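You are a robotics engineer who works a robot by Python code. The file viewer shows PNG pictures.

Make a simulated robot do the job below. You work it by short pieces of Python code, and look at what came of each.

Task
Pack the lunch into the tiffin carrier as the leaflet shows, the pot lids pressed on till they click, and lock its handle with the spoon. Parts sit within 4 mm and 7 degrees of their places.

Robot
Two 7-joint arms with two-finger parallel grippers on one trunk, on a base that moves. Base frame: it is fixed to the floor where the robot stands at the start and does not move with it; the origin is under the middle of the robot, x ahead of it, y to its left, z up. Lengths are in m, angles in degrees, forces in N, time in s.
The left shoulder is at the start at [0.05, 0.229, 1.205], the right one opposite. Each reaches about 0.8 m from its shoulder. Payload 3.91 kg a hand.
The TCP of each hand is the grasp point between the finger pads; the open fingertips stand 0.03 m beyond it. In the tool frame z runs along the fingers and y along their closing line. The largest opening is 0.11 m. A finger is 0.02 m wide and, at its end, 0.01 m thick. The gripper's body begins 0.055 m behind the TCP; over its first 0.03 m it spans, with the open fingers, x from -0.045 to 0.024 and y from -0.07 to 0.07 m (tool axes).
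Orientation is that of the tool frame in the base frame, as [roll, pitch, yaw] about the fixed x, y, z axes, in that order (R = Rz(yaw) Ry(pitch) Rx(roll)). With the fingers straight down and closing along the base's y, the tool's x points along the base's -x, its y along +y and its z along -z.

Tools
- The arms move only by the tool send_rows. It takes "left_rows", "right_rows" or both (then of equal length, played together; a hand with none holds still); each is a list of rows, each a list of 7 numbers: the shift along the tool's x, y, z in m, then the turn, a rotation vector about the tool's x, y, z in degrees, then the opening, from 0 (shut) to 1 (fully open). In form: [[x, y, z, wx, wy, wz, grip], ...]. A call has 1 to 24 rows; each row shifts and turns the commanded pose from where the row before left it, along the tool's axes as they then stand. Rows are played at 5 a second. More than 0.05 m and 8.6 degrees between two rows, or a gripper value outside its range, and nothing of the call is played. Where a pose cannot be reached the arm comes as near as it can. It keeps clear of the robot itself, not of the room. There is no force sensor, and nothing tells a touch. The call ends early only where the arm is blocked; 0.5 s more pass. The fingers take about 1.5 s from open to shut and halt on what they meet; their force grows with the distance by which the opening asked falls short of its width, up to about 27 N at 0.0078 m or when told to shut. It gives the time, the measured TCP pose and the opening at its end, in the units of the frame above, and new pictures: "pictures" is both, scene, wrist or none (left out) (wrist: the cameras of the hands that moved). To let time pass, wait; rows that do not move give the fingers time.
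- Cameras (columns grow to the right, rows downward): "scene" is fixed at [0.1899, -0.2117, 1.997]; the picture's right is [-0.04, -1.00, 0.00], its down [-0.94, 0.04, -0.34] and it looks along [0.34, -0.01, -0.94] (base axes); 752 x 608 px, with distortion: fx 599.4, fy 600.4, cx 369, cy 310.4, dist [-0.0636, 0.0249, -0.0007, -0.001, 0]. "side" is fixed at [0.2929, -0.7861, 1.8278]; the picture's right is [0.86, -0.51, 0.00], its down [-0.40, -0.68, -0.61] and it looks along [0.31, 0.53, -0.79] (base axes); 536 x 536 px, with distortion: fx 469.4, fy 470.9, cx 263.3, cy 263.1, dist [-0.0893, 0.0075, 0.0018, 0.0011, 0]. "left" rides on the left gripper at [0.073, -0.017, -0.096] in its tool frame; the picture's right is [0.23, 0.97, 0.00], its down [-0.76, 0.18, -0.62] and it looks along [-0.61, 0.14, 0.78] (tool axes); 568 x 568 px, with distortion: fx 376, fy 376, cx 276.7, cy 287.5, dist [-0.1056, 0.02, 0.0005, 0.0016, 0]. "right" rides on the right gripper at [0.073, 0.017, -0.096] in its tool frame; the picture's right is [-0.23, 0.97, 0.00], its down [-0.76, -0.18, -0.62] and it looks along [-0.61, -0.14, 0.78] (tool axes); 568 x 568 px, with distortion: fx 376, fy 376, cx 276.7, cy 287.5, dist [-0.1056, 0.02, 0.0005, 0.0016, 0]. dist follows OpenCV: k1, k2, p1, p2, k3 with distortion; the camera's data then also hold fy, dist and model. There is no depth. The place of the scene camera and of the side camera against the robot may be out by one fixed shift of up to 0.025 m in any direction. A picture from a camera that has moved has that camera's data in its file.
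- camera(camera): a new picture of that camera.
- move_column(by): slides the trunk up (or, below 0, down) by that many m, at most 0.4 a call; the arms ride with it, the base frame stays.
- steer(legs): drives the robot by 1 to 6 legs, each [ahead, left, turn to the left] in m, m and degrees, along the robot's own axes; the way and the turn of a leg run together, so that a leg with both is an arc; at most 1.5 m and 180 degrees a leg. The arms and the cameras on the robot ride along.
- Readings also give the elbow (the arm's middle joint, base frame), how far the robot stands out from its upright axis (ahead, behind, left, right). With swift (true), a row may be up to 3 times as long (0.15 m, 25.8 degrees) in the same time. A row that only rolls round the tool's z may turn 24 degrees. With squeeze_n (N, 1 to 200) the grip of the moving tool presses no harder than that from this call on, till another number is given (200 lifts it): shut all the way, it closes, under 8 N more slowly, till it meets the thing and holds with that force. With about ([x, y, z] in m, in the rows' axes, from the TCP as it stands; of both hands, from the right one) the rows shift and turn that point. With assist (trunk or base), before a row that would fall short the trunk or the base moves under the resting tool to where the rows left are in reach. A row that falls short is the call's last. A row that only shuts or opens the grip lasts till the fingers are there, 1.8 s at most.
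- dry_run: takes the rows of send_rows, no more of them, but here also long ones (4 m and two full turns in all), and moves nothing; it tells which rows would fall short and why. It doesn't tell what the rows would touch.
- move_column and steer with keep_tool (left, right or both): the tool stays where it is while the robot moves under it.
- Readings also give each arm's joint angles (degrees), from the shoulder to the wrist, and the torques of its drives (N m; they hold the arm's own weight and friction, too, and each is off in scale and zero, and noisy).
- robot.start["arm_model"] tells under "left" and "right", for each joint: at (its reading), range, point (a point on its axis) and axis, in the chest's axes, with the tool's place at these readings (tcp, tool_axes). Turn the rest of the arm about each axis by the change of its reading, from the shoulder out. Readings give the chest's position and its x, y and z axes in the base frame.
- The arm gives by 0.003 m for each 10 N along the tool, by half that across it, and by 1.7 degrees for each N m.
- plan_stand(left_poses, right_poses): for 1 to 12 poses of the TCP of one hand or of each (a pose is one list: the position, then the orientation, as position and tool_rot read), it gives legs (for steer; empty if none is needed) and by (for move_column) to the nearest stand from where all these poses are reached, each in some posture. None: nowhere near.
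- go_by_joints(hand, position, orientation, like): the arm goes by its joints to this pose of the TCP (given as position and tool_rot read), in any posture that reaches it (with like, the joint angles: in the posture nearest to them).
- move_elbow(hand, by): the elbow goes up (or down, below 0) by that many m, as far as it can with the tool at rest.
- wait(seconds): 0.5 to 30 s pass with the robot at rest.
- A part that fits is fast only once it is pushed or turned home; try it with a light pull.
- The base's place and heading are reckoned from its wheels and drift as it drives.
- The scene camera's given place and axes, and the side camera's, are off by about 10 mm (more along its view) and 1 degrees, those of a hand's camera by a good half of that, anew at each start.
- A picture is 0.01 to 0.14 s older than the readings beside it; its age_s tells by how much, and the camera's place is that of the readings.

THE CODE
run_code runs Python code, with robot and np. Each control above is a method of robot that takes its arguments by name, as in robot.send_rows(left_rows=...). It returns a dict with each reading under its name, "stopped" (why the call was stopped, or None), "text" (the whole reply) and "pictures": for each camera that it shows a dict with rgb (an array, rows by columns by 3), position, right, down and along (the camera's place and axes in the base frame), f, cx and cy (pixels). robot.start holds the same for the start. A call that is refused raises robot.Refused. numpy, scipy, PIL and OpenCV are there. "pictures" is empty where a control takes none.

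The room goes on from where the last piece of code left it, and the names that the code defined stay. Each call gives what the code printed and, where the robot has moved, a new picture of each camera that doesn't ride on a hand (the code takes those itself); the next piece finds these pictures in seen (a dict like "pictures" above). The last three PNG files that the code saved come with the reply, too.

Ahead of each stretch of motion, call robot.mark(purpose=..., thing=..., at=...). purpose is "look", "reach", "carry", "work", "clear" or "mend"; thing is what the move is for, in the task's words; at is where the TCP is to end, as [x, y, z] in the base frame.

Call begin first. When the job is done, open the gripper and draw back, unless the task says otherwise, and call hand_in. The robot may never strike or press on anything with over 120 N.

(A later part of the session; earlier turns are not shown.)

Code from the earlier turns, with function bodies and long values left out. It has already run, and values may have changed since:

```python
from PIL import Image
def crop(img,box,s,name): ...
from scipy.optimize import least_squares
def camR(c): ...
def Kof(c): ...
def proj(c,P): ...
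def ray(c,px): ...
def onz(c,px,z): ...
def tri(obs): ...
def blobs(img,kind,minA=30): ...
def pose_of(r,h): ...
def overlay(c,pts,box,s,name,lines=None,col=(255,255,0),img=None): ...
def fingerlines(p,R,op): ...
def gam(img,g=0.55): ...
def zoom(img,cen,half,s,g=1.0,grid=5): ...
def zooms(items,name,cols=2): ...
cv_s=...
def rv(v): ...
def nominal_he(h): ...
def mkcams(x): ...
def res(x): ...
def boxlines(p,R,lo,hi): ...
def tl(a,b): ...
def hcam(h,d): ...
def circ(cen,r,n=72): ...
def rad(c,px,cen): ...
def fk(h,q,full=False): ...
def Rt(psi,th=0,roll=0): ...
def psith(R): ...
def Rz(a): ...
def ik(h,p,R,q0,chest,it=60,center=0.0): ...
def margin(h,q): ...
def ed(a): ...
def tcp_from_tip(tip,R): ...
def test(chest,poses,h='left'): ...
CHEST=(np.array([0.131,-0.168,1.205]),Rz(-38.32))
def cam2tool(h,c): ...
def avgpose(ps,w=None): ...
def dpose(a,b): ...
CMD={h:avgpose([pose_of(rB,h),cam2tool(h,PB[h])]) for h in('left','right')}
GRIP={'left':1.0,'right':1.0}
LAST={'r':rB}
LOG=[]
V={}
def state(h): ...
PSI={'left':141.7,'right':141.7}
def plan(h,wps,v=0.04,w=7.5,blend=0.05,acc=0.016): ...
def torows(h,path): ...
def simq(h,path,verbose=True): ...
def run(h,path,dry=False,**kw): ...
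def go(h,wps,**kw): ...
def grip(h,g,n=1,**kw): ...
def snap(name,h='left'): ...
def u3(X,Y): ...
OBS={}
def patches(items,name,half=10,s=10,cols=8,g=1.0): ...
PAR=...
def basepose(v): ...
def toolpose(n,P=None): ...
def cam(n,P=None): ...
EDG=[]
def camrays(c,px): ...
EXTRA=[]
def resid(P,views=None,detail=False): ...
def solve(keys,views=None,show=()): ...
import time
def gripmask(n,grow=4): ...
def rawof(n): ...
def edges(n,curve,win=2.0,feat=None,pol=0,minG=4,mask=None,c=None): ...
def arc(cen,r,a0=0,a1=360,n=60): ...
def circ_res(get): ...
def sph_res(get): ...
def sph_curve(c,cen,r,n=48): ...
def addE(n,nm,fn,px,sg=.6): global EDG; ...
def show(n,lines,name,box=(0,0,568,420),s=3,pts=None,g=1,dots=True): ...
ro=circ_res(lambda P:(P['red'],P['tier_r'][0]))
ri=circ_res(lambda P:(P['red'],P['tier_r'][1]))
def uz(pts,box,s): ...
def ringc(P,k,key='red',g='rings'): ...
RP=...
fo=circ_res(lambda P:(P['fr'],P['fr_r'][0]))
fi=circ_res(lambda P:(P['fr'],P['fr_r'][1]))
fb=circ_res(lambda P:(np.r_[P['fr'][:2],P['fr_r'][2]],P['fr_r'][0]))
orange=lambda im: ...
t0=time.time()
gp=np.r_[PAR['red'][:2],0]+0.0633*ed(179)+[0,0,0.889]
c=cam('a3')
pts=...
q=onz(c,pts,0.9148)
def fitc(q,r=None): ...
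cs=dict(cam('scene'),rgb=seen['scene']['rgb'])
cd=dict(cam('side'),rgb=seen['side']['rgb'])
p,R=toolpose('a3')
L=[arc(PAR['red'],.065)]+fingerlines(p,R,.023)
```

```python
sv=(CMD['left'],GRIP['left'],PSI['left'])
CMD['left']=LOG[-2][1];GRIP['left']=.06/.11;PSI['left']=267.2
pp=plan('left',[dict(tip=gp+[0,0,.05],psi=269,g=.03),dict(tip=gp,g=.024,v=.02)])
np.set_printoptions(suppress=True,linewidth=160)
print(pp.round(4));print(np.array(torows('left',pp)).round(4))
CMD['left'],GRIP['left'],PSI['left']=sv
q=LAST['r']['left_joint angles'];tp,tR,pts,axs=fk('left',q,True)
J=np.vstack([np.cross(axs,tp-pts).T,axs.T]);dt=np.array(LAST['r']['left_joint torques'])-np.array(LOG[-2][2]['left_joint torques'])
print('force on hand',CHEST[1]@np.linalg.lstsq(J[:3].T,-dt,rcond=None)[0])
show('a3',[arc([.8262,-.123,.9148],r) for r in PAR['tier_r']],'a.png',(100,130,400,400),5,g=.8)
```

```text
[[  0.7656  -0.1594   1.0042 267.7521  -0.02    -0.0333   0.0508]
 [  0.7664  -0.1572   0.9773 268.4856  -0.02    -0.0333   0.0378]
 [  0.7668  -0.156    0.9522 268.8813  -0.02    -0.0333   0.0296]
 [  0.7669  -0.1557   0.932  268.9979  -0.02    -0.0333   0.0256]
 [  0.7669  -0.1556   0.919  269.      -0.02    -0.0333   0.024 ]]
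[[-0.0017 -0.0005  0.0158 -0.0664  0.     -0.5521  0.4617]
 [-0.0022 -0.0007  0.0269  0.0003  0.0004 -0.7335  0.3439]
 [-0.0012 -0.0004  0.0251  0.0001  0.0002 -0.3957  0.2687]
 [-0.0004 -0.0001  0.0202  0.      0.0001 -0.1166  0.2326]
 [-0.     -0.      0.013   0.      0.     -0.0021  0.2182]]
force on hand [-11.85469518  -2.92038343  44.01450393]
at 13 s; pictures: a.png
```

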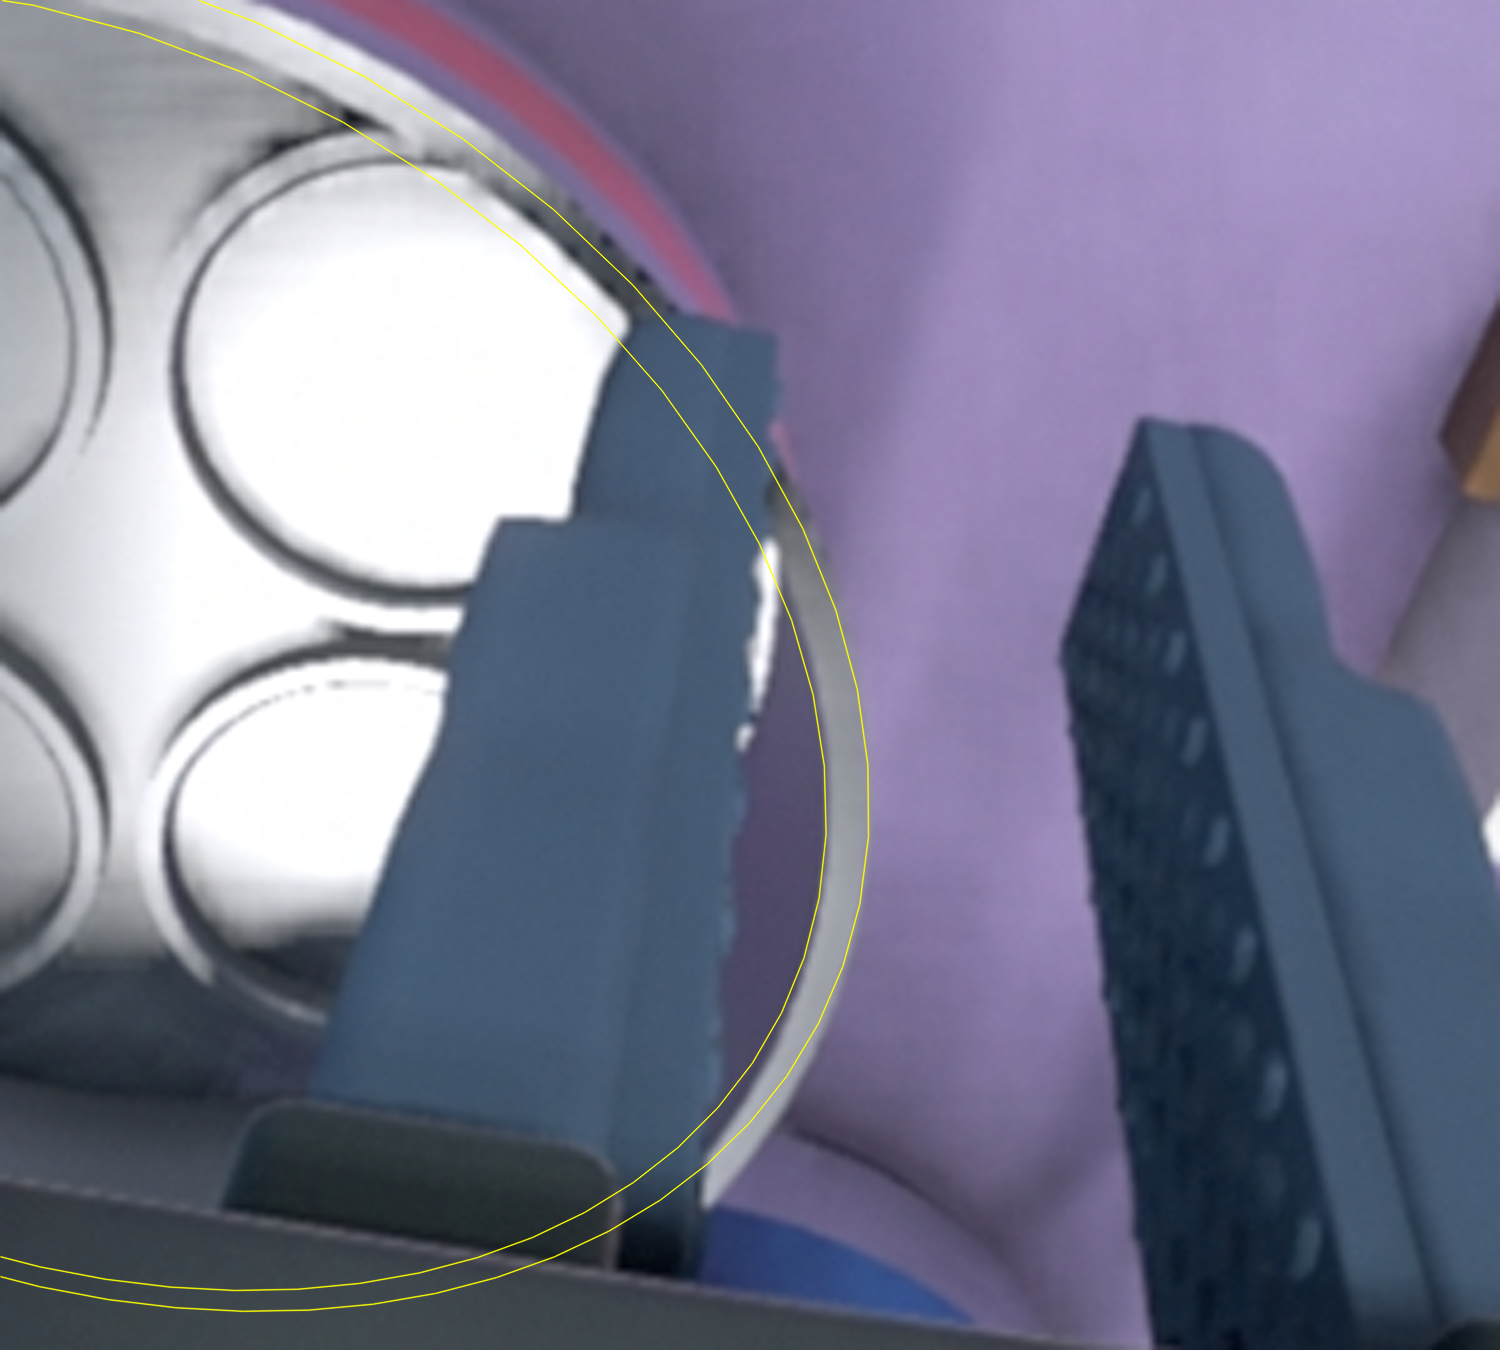

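```python
gp=np.array([.8262,-.123,0])+0.0633*ed(179)+[0,0,0.889]
robot.mark(purpose='mend',thing='red tier',at=list(map(float,gp+[0,0,.075])))
go('left',[dict(d=[0,0,.045],v=.02,b=.01),dict(tip=gp+[0,0,.045],g=.03,v=.02)])
c=snap('a4')
# the tier's old place stays as a calibration object; the new place gets its own name
PAR['red2']=np.array([.8262,-.123,.9148])
ro2=circ_res(lambda P:(P['red2'],P['tier_r'][0]));ri2=circ_res(lambda P:(P['red2'],P['tier_r'][1]))
show('a4',[arc(PAR['red2'],r) for r in PAR['tier_r']],'a.png')
```

```text
t=14.8 read-cmd [ 0.71  0.28 -1.    0.02 -0.17 -0.2 ] open 0.0304 q [108.2, 66.1, -123.9, 88.6, -82.1, 73.2, -33.6] chestz 1.2023 ["left joints allow a turn about the tool's z of: [140.0, -200.0]"]
a4 cam-cmd [ 0.65  1.06 -1.08 -0.01 -0.12 -0.17]
at 15 s; pictures: scene, side, a.png
```

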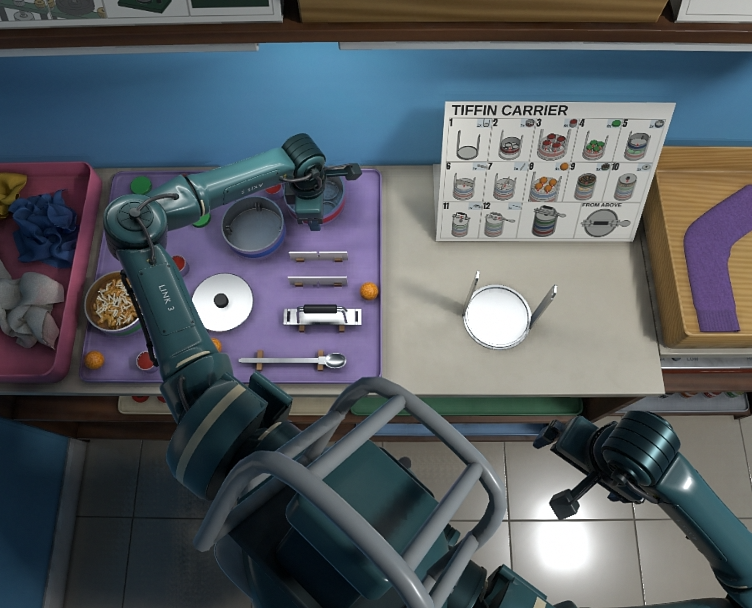

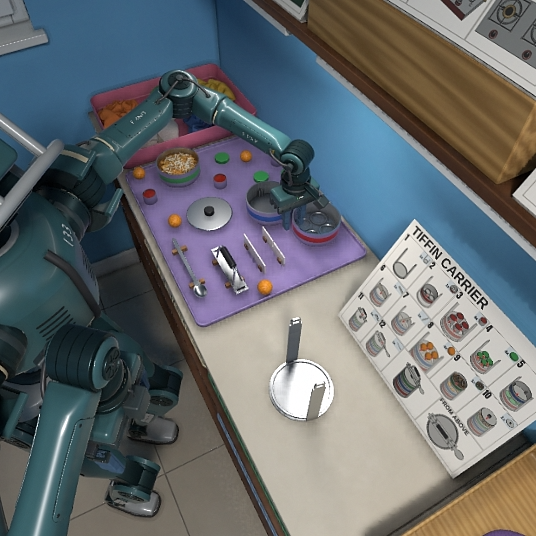

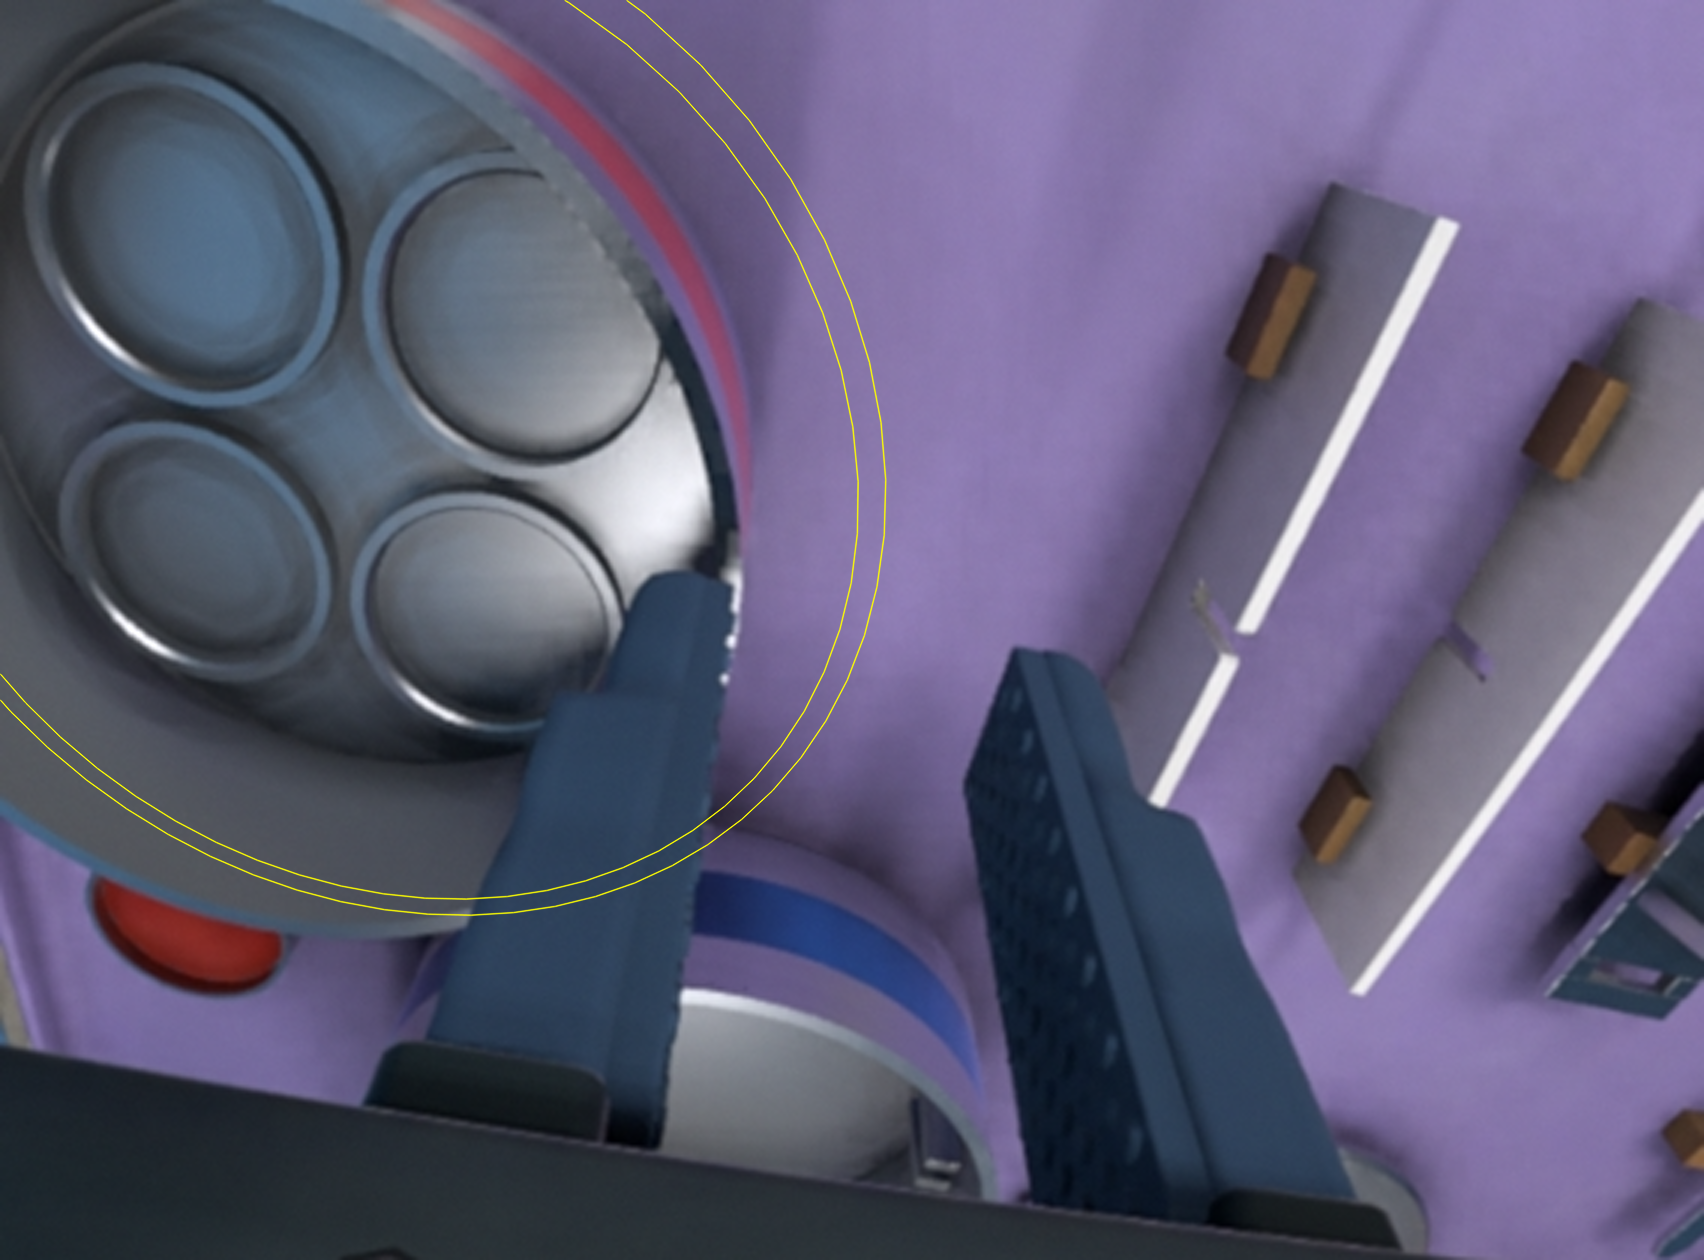

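```python
PAR['v_a4']=np.zeros(6)
OBS['a4']={k:u3(*v) for k,v in dict(dAr=(1449,221),dAs=(1238,644),dBl=(1357,995),hFL=(1545,996),hNL=(1664,1019)).items()}
addE('a4','red_o',ro2,[u3(*p) for p in[(0,822),(100,874),(200,914),(300,936),(400,938),(741,570),(735,460),(705,350),(640,230),(540,112),(400,10)]])
addE('a4','red_i',ri2,[u3(*p) for p in[(0,800),(100,857),(200,899),(300,922),(713,540),(700,430),(660,330),(540,170),(400,60),(280,5)]])
PAR['rings2']=PAR['rings'].copy()
for k,pts in {-45:[(150,72),(260,115),(330,250),(310,355),(220,400),(100,340),(38,220),(70,100)],-135:[(372,290),(410,185),(490,160),(440,430),(535,470)],45:[(165,430),(270,475),(325,590),(290,655),(235,675),(140,635),(70,530),(95,455)],135:[(465,498),(570,540),(360,600),(390,520),(440,712),(500,735)]}.items():
    addE('a4',f'ring{k}',circ_res(lambda P,k=k:ringc(P,k,'red2','rings2')),[u3(*p) for p in pts],1.0)
EXTRA.append(lambda P:np.r_[(P['red2'][2]-P['red'][2])/.0002,(P['rings2']-P['rings'])[[0,2,3]]/.0001])
solve(['red2','rings2','v_a4'],show=('red2','rings2','v_'))
addE('a4','red_o',ro2,edges('a4',arc(PAR['red2'],PAR['tier_r'][0],n=90),2));addE('a4','red_i',ri2,edges('a4',arc(PAR['red2'],PAR['tier_r'][1],n=90),2))
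solve(['red2','rings2','v_a4'],show=('red2','rings2','v_'));print(np.degrees(PAR['rings2'][1]))
_=resid(PAR,['a4'],True)
show('a4',[arc(PAR['red2'],r) for r in PAR['tier_r']]+[arc(*ringc(PAR,k,'red2','rings2')) for k in(45,-45,135,-135)],'a.png')
```

```text
cost 167.6 n 1200
red2 [ 842.4 -115.5  914.7] +- [0.3 0.2 0.2]
rings2 [ 35.2 -51.2 872.   22. ] +- [0.1 5.3 0.1 0.1]
v_a4 [ 0.4  0.  -1.2 -0.9  1.3 -1. ] +- [0.2 0.2 0.2 1.2 0.9 1. ]
cost 142.5 n 1230
red2 [ 842.9 -115.2  914.7] +- [0.2 0.2 0.2]
rings2 [ 35.2 -51.6 872.   22. ] +- [0.1 5.1 0.1 0.1]
v_a4 [ 0.5 -0.1 -0.8 -0.5  0.1 -0.8] +- [0.2 0.2 0.2 1.  0.7 0.9]
-2.956987982302153
a4 {} rms 0.26
a4 ring-45 8 mean 0.19 rms 0.55
a4 ring-135 5 mean 0.41 rms 1.12
a4 ring45 8 mean -0.38 rms 0.73
a4 ring135 6 mean 0.12 rms 0.98
a4 red_o 20 mean -0.04 rms 0.18
a4 red_i 31 mean 0.11 rms 0.21
left 1.0 -1.0 0.11 [-0.  -0.2]
left -1.0 -1.0 0.11 [ 0.1 -0.1]
left 1.0 1.0 0.11 [ 0. -0.]
left -1.0 1.0 0.11 [-0.2 -1.7]
right 1.0 -1.0 0.11 [-0.2 -0.3]
right -1.0 -1.0 0.11 [0.2 0.4]
right 1.0 1.0 0.11 [0.1 0.2]
right -1.0 1.0 0.11 [-0.1 -0.2]
left 1 -1 0.0899 [0.2 0.4]
left 1 1 0.0899 [0.3 0. ]
left -1 1 0.0899 [0.1 0.2]
left 1 -1 0.0602 [-0.2  0.3]
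left 1 1 0.0602 [ 0.1 -0.1]
left -1 1 0.0602 [-0.5  0.2]
at 15 s; pictures: a.png
```

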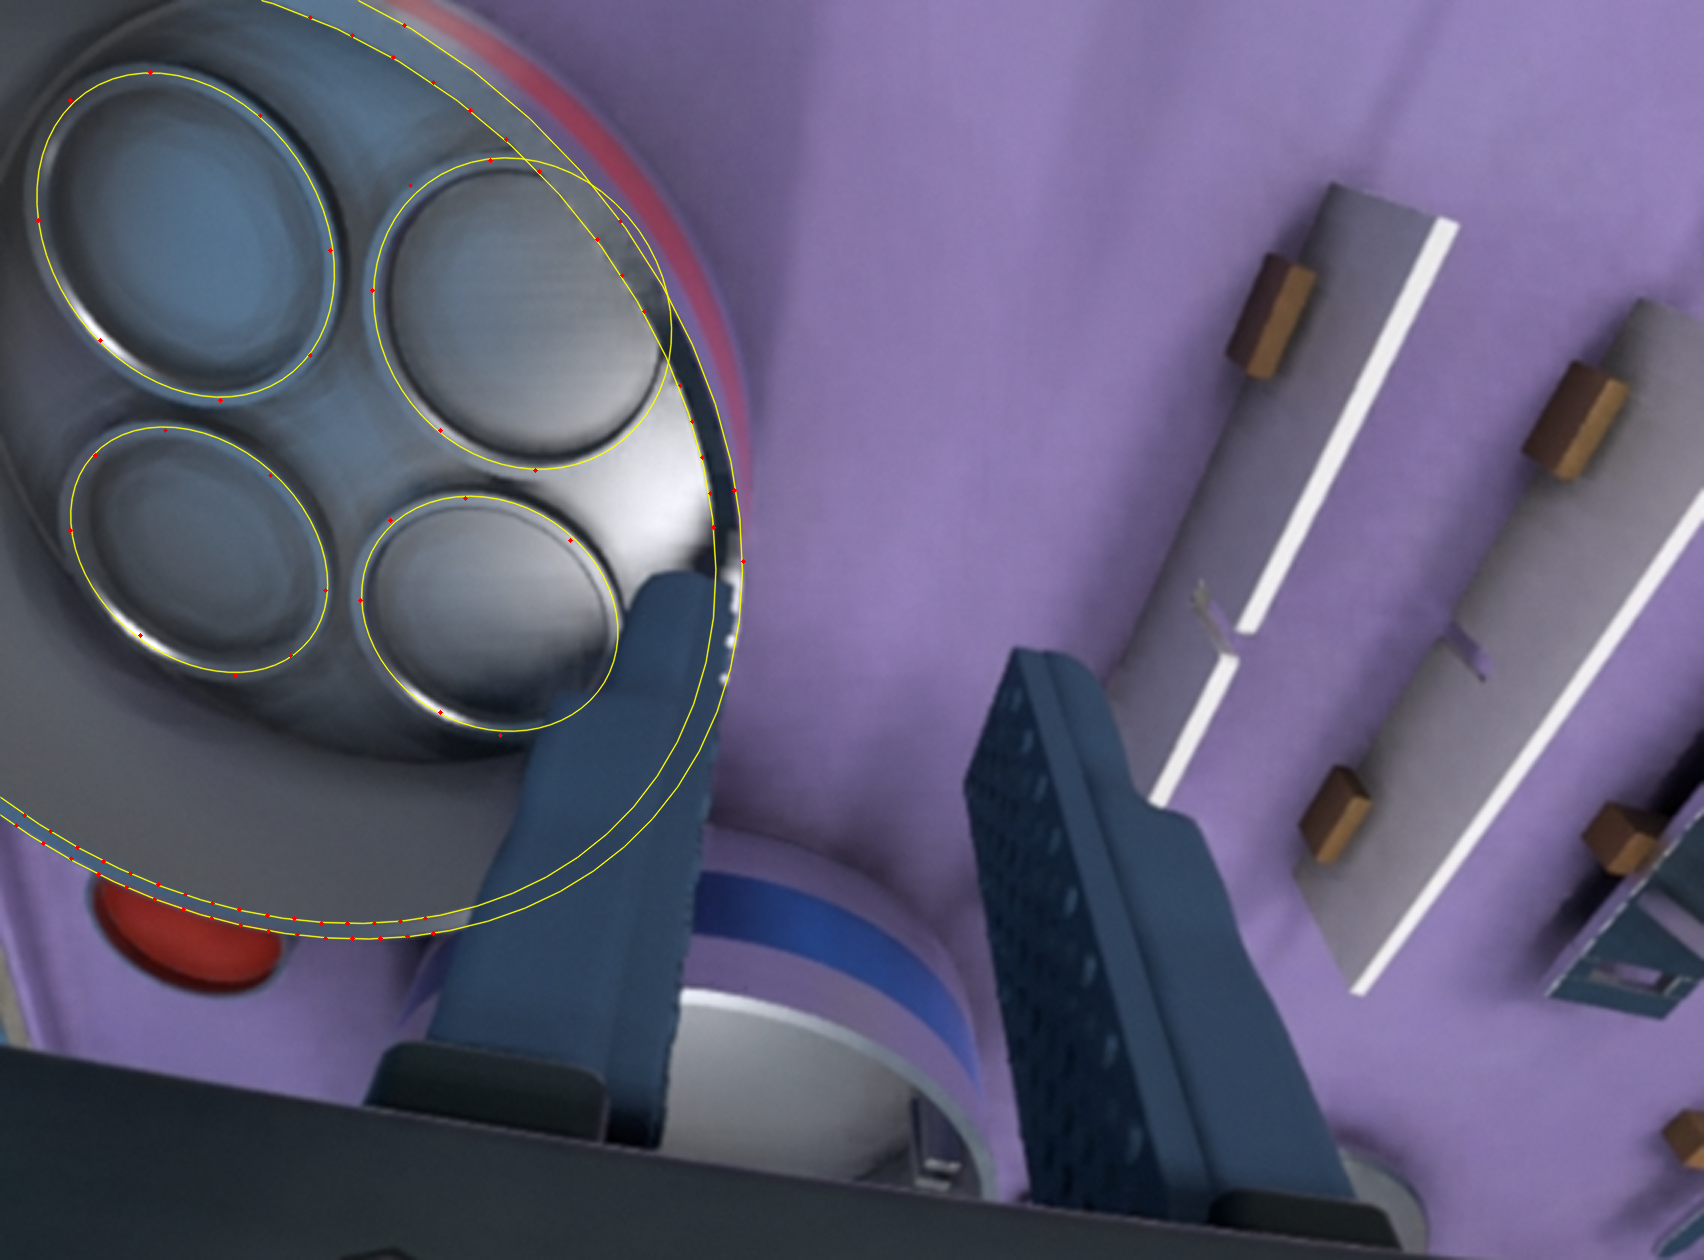

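```python
def rebias(h,dp,dr):
    CMD[h]=(CMD[h][0]+np.array(dp)/1000,rv(np.radians(dr))@CMD[h][1])
rebias('left',[-.2,.3,-1.0],[-.02,-.08,-.17])
gp=np.r_[PAR['red2'][:2],0]+0.0633*ed(177.5)+[0,0,0.889]
robot.mark(purpose='reach',thing='red tier',at=list(map(float,gp+[0,0,.03])))
go('left',[dict(tip=gp+[0,0,.04],psi=267.5,th=0,ro=0,v=.015,b=.008),dict(tip=gp,g=.026,v=.012)])
c=snap('a5');show('a5',[arc(PAR['red2'],r) for r in PAR['tier_r']],'a.png',s=2)
```

```text
t=16.2 read-cmd [-0.36  1.59  0.1   0.1  -0.    0.1 ] open 0.0272 q [101.0, 63.9, -123.7, 82.2, -81.4, 67.3, -38.9] chestz 1.2026 ["left joints allow a turn about the tool's z of: [130.0, -210.0]"]
a5 cam-cmd [-0.1   0.41 -1.42 -0.02  0.02  0.08]
at 16 s; pictures: scene, side, a.png
```

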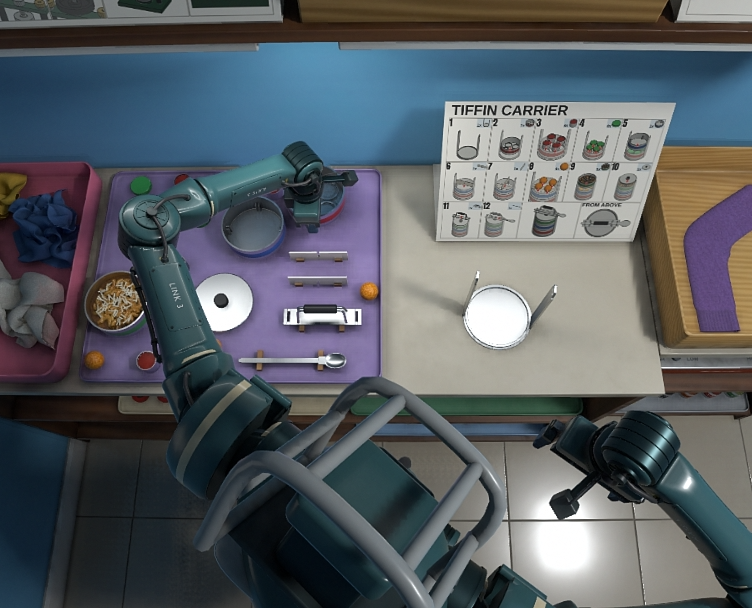

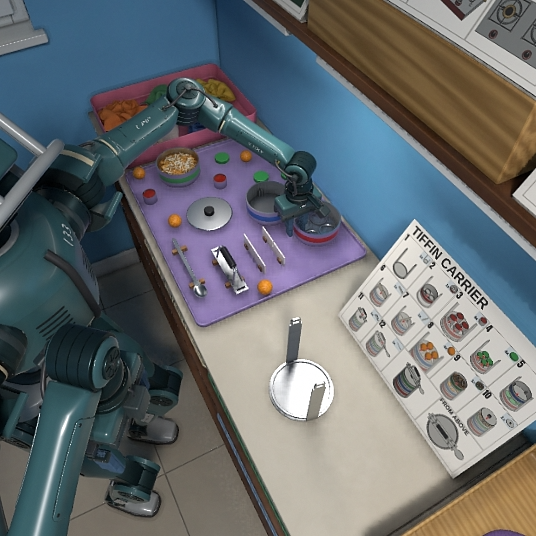

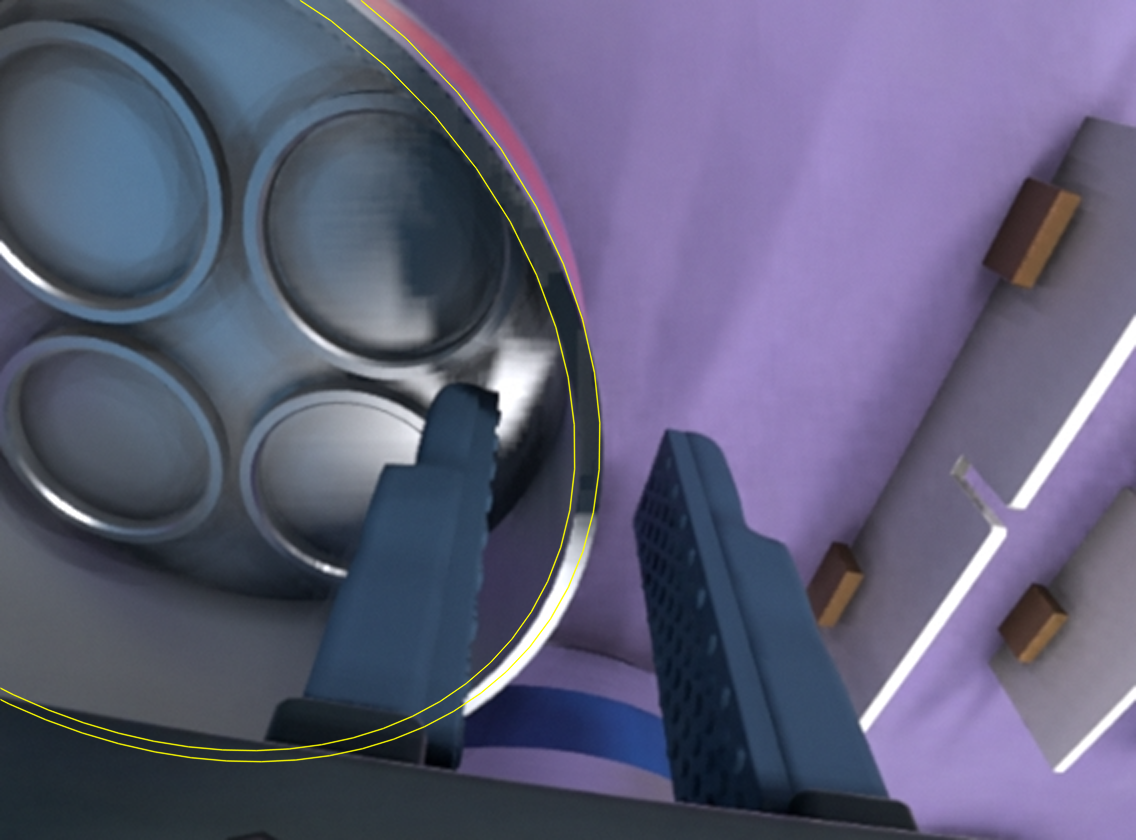

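```python
grip('left',0.0)
c=snap('a6')
FC=np.array([.5682,-.4823,0]);UA=77.1
gq=FC+0.0633*ed(UA+90)
robot.mark(purpose='carry',thing='red tier',at=list(map(float,gq+[0,0,.917])))
path=plan('left',[dict(d=[0,0,.08],v=.025),dict(tip=[.66,-.27,1.10],b=.08),dict(tip=gq+[0,0,1.095],psi=UA+180)],v=.035)
simq('left',path);run('left',path)
c=snap('a7');crop(c['rgb'],(0,0,568,420),3,'a.png')
crop(V['a6']['raw']['rgb'],(0,0,568,420),2,'b.png')
```

```text
t=16.9 read-cmd [-0.06  1.49  0.5   0.1  -0.    0.1 ] open 0.0025 q [101.1, 63.9, -123.7, 82.2, -81.4, 67.4, -39.0] chestz 1.2026 ["left joints allow a turn about the tool's z of: [130.0, -210.0]"]
a6 cam-cmd [ 0.19  0.32 -1.02 -0.02  0.01  0.03]
rows 18 err 0.0 minmargin [ 50.  32.  24.  49.  82.  27. 133.] end [ 115.    9. -105.   77.  -64.   85.   -1.]
t=20.9 read-cmd [-0.7  -1.23  1.    0.01  0.51  0.4 ] open 0.0025 q [114.3, 9.1, -104.5, 76.8, -63.8, 86.1, -0.5] chestz 1.2045 ["left joints allow a turn about the tool's z of: [170.0, -190.0]"]
a7 cam-cmd [ 0.03  0.4  -0.03  0.05  0.43  0.37]
at 21 s; pictures: scene, side, a.png, b.png
```

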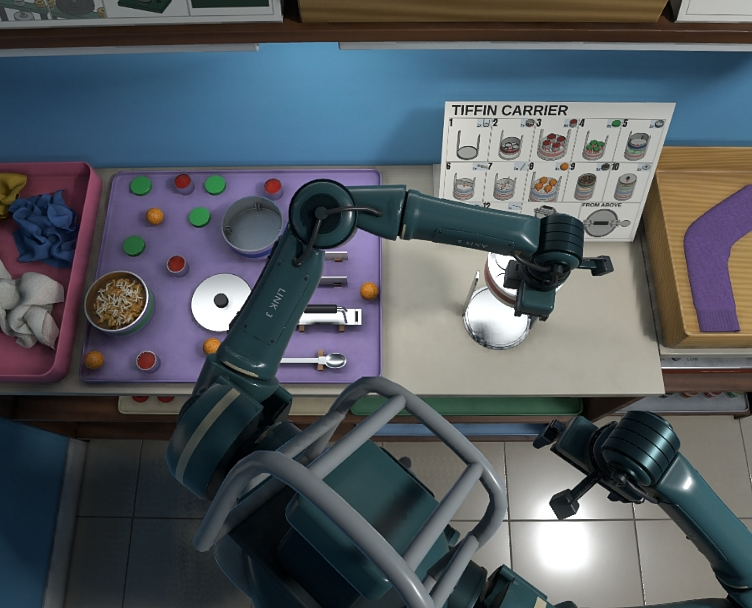

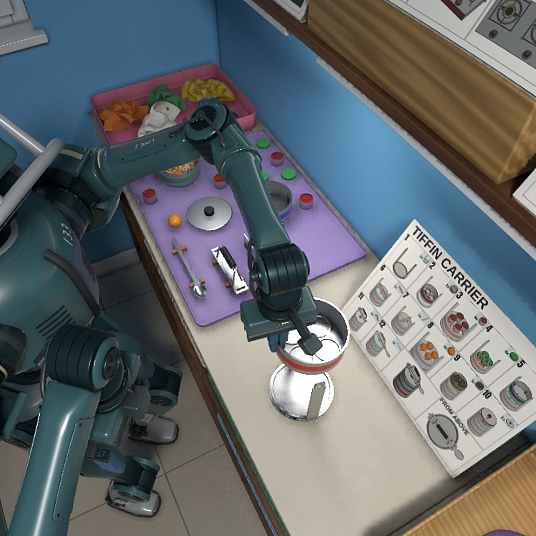

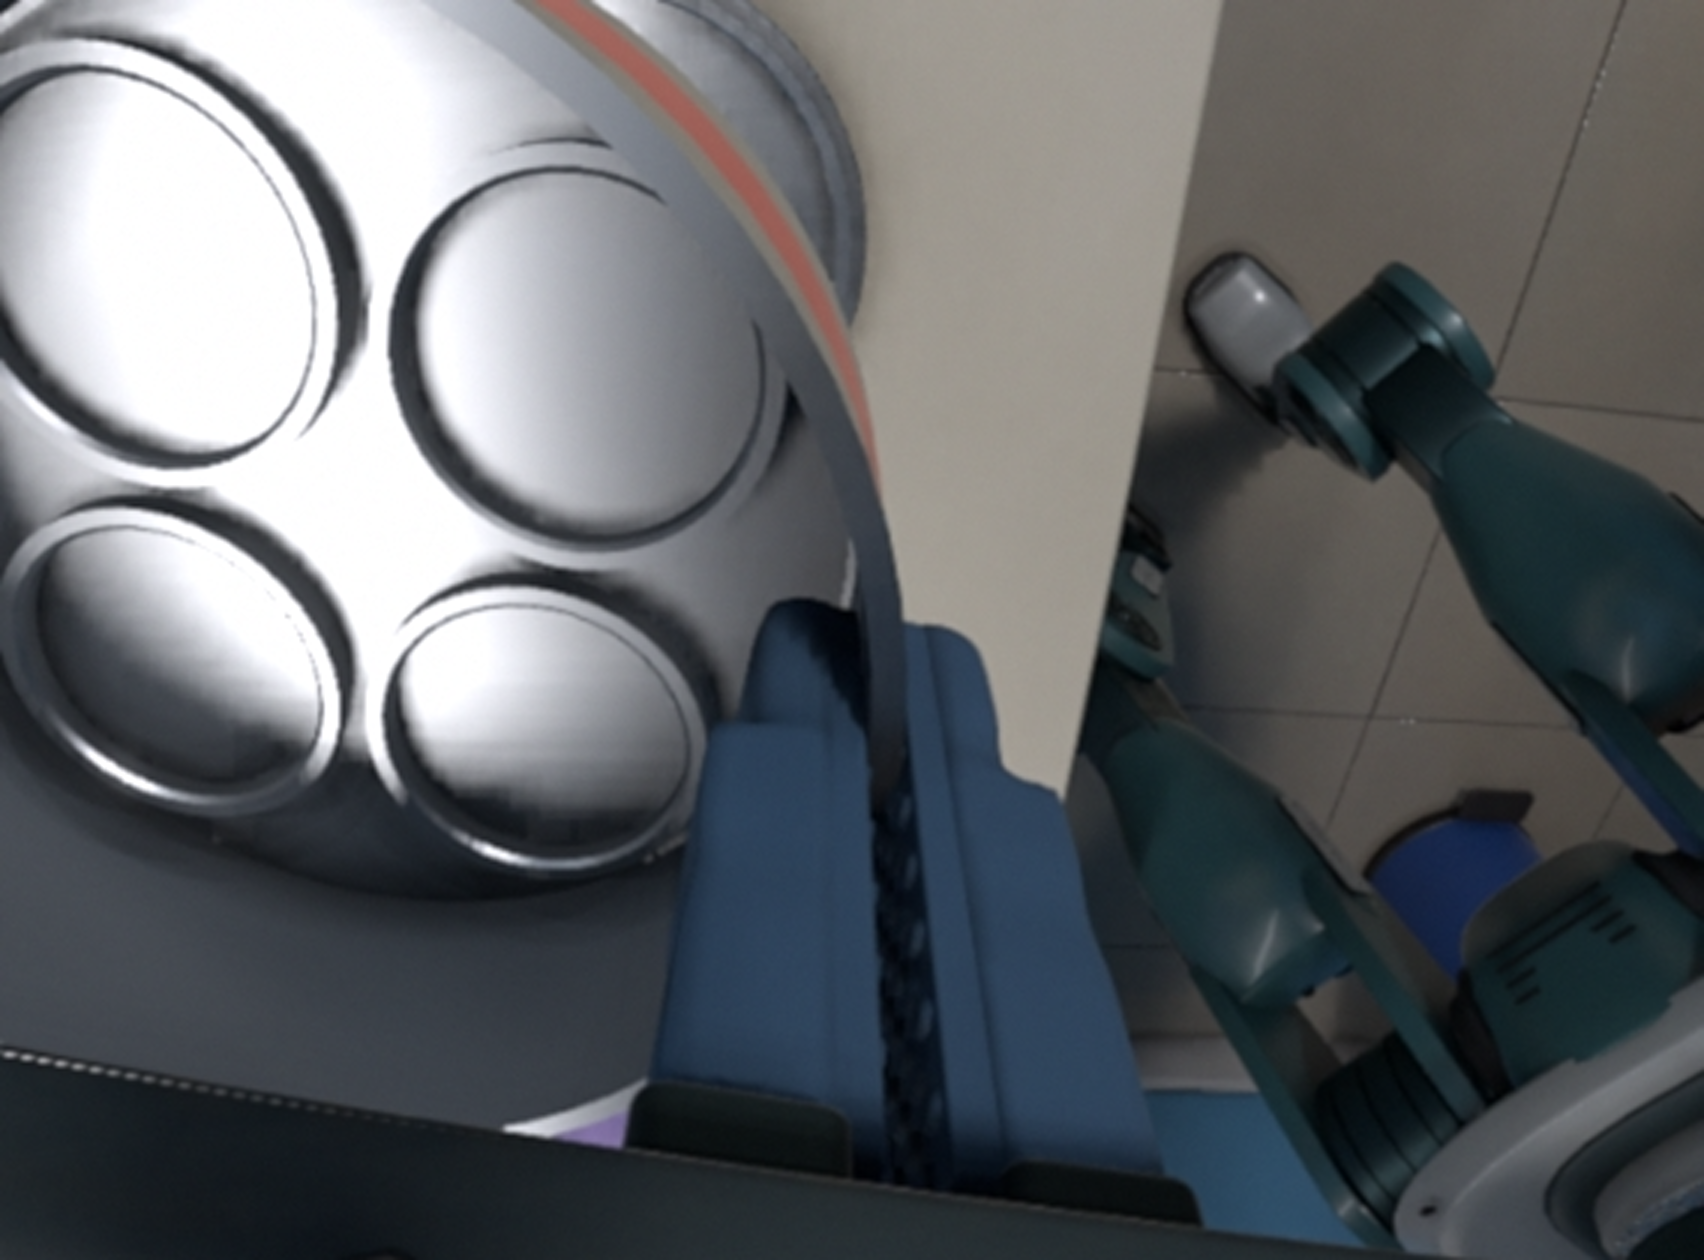

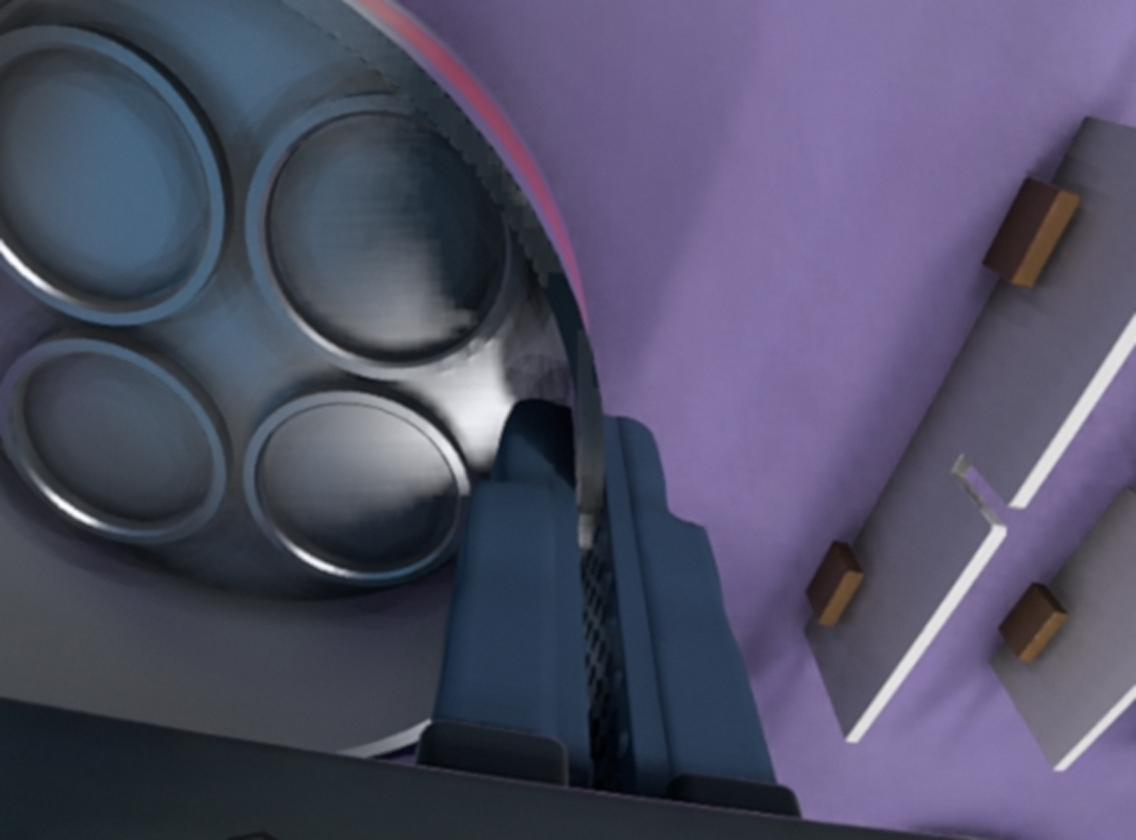

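```python
def gcirc_res(get):
    def fn(P,c,d):
        cen,ax,r=get(P);t=((cen-c['position'])@ax)/(d@ax);q=c['position']+d*t[:,None]-cen;rr=np.linalg.norm(q,axis=1);e=q/rr[:,None]
        nrm=np.cross(d,np.cross(ax,e));nrm/=np.linalg.norm(nrm,axis=1,keepdims=True)
        return (rr-r)*np.abs((nrm*e).sum(1))/t*c['f']
    return fn
def garc(cen,ax,r,n=90,a0=0,a1=360):
    a=np.array([1.,0,0]);a=a-ax*(a@ax);a/=np.linalg.norm(a);b=np.cross(ax,a);t=np.radians(np.linspace(a0,a1,n))
    return cen+r*(np.cos(t)[:,None]*a+np.sin(t)[:,None]*b)
FLIP=np.diag([1.,-1,-1])
def held(P,key,n):
    p,R=toolpose(n,P);x=P[key];return p+R@x[:3],R@rv(x[3:6])@FLIP   # object frame: z up, x along tool x
def hcirc(key,n,off,r):
    def get(P):
        o,Ro=held(P,key,n);return o+Ro@np.asarray(off(P) if callable(off) else off,float),Ro[:,2],(r(P) if callable(r) else r)
    return get
def ringoff(k): return lambda P:P['rings'][0]*ed(k)+[0,0,P['rings'][2]-P['red'][2]]
for n in('a5','a6','a7'): PAR['v_'+n]=np.zeros(6)
PAR['h_a7']=np.array([0,-.0633,.004,0,0,0.])
gO=hcirc('h_a7','a7',[0,0,0],lambda P:P['tier_r'][0]);gI=hcirc('h_a7','a7',[0,0,0],lambda P:P['tier_r'][1])
addE('a7','o',gcirc_res(gO),[u3(*p) for p in[(510,0),(620,88),(720,200),(800,320),(860,440),(893,540),(905,640),(560,1130),(625,1112)]])
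addE('a7','i',gcirc_res(gI),[u3(*p) for p in[(425,0),(540,85),(670,210),(755,320),(820,445),(853,540),(868,640),(510,1125),(570,1107),(640,1080)]])
RP={45:[(100,55),(220,115),(305,220),(328,320),(290,435),(180,478),(60,435)],135:[(570,155),(460,190),(405,300),(480,490),(600,557),(720,505),(775,400)],-45:[(130,515),(250,565),(330,680),(300,780),(225,805),(100,762),(20,630),(50,540)],-135:[(510,594),(630,630),(698,740),(640,845),(560,866),(440,828),(378,720),(420,622)]}
# object y = -tool y : ring at tool(+x,-y) is object (+x,+y)
RP={45:RP[45],-45:RP[135],135:RP[-45],-135:RP[-135]}
gR={k:hcirc('h_a7','a7',ringoff(k),lambda P:P['rings'][3]) for k in RP}
for k in RP: addE('a7',f'ring{k}',gcirc_res(gR[k]),[u3(*p) for p in RP[k]],1.5)
solve(['h_a7'],['a7'],show=('h_',))
addE('a7','o',gcirc_res(gO),edges('a7',garc(*gO(PAR),120),1.5));addE('a7','i',gcirc_res(gI),edges('a7',garc(*gI(PAR),120),1.5))
solve(['h_a7'],['a7'],show=('h_',));print(np.degrees(PAR['h_a7'][3:]))
def det(views):
    for n,nm,fn,d,sg in EDG:
        if n in views:
            c=cam(n);e=fn(PAR,c,d@c['R'].T);print(n,nm,len(e),'mean',e.mean().round(2),'rms',np.sqrt((e**2).mean()).round(2))
det(['a7'])
o,Ro=held(PAR,'h_a7','a7');print(o,Ro.round(3))
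L=[garc(*g(PAR)) for g in[gO,gI]+list(gR.values())]+[arc(PAR['fr'],r) for r in PAR['fr_r'][:2]]
show('a7',L,'a.png')
def fixedviews(L,name,b1=(440,230,600,370),b2=(240,280,380,430),s=6,pts=None,g=.8):
    cs=dict(cam('scene'),rgb=seen['scene']['rgb']);cd=dict(cam('side'),rgb=seen['side']['rgb'])
    a=overlay(cs,pts,b1,s,None,L,img=gam(cs['rgb'],g));b=overlay(cd,pts,b2,s,None,L,img=gam(cd['rgb'],g));H=max(a.shape[0],b.shape[0])
    Image.fromarray(np.hstack([np.pad(x,((0,H-x.shape[0]),(0,0),(0,0))) for x in(a,b)])).save(name)
fixedviews([garc(*gO(PAR)),garc(o-.05*Ro[:,2],Ro[:,2],.065)]+[arc(PAR['fr'],r) for r in PAR['fr_r'][:2]],'b.png',pts=[PAR['P_uL'],PAR['P_uR']])
```

```text
cost 41.0 n 201
h_a7 [ -1.2 -62.2   4.    4.5  -7.5   3.4] +- [0.1 0.1 0.3 4.2 4.3 5.1]
cost 36.1 n 210
h_a7 [ -1.2 -62.4   4.3   3.6 -10.2   3.1] +- [0.2 0.1 0.6 5.  4.4 5.2]
[ 0.20405806 -0.58211362  0.17713447]
a7 ring45 7 mean -0.3 rms 1.0
a7 ring-45 7 mean -1.52 rms 3.34
a7 ring135 8 mean -0.57 rms 0.8
a7 ring-135 8 mean -0.11 rms 0.44
a7 o 15 mean -0.26 rms 0.34
a7 i 13 mean 0.29 rms 0.38
[ 0.5673569  -0.4809545   1.12069392] [[-0.222  0.975 -0.   ]
 [-0.975 -0.222 -0.009]
 [-0.009 -0.002  1.   ]]
at 21 s; pictures: a.png, b.png
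```

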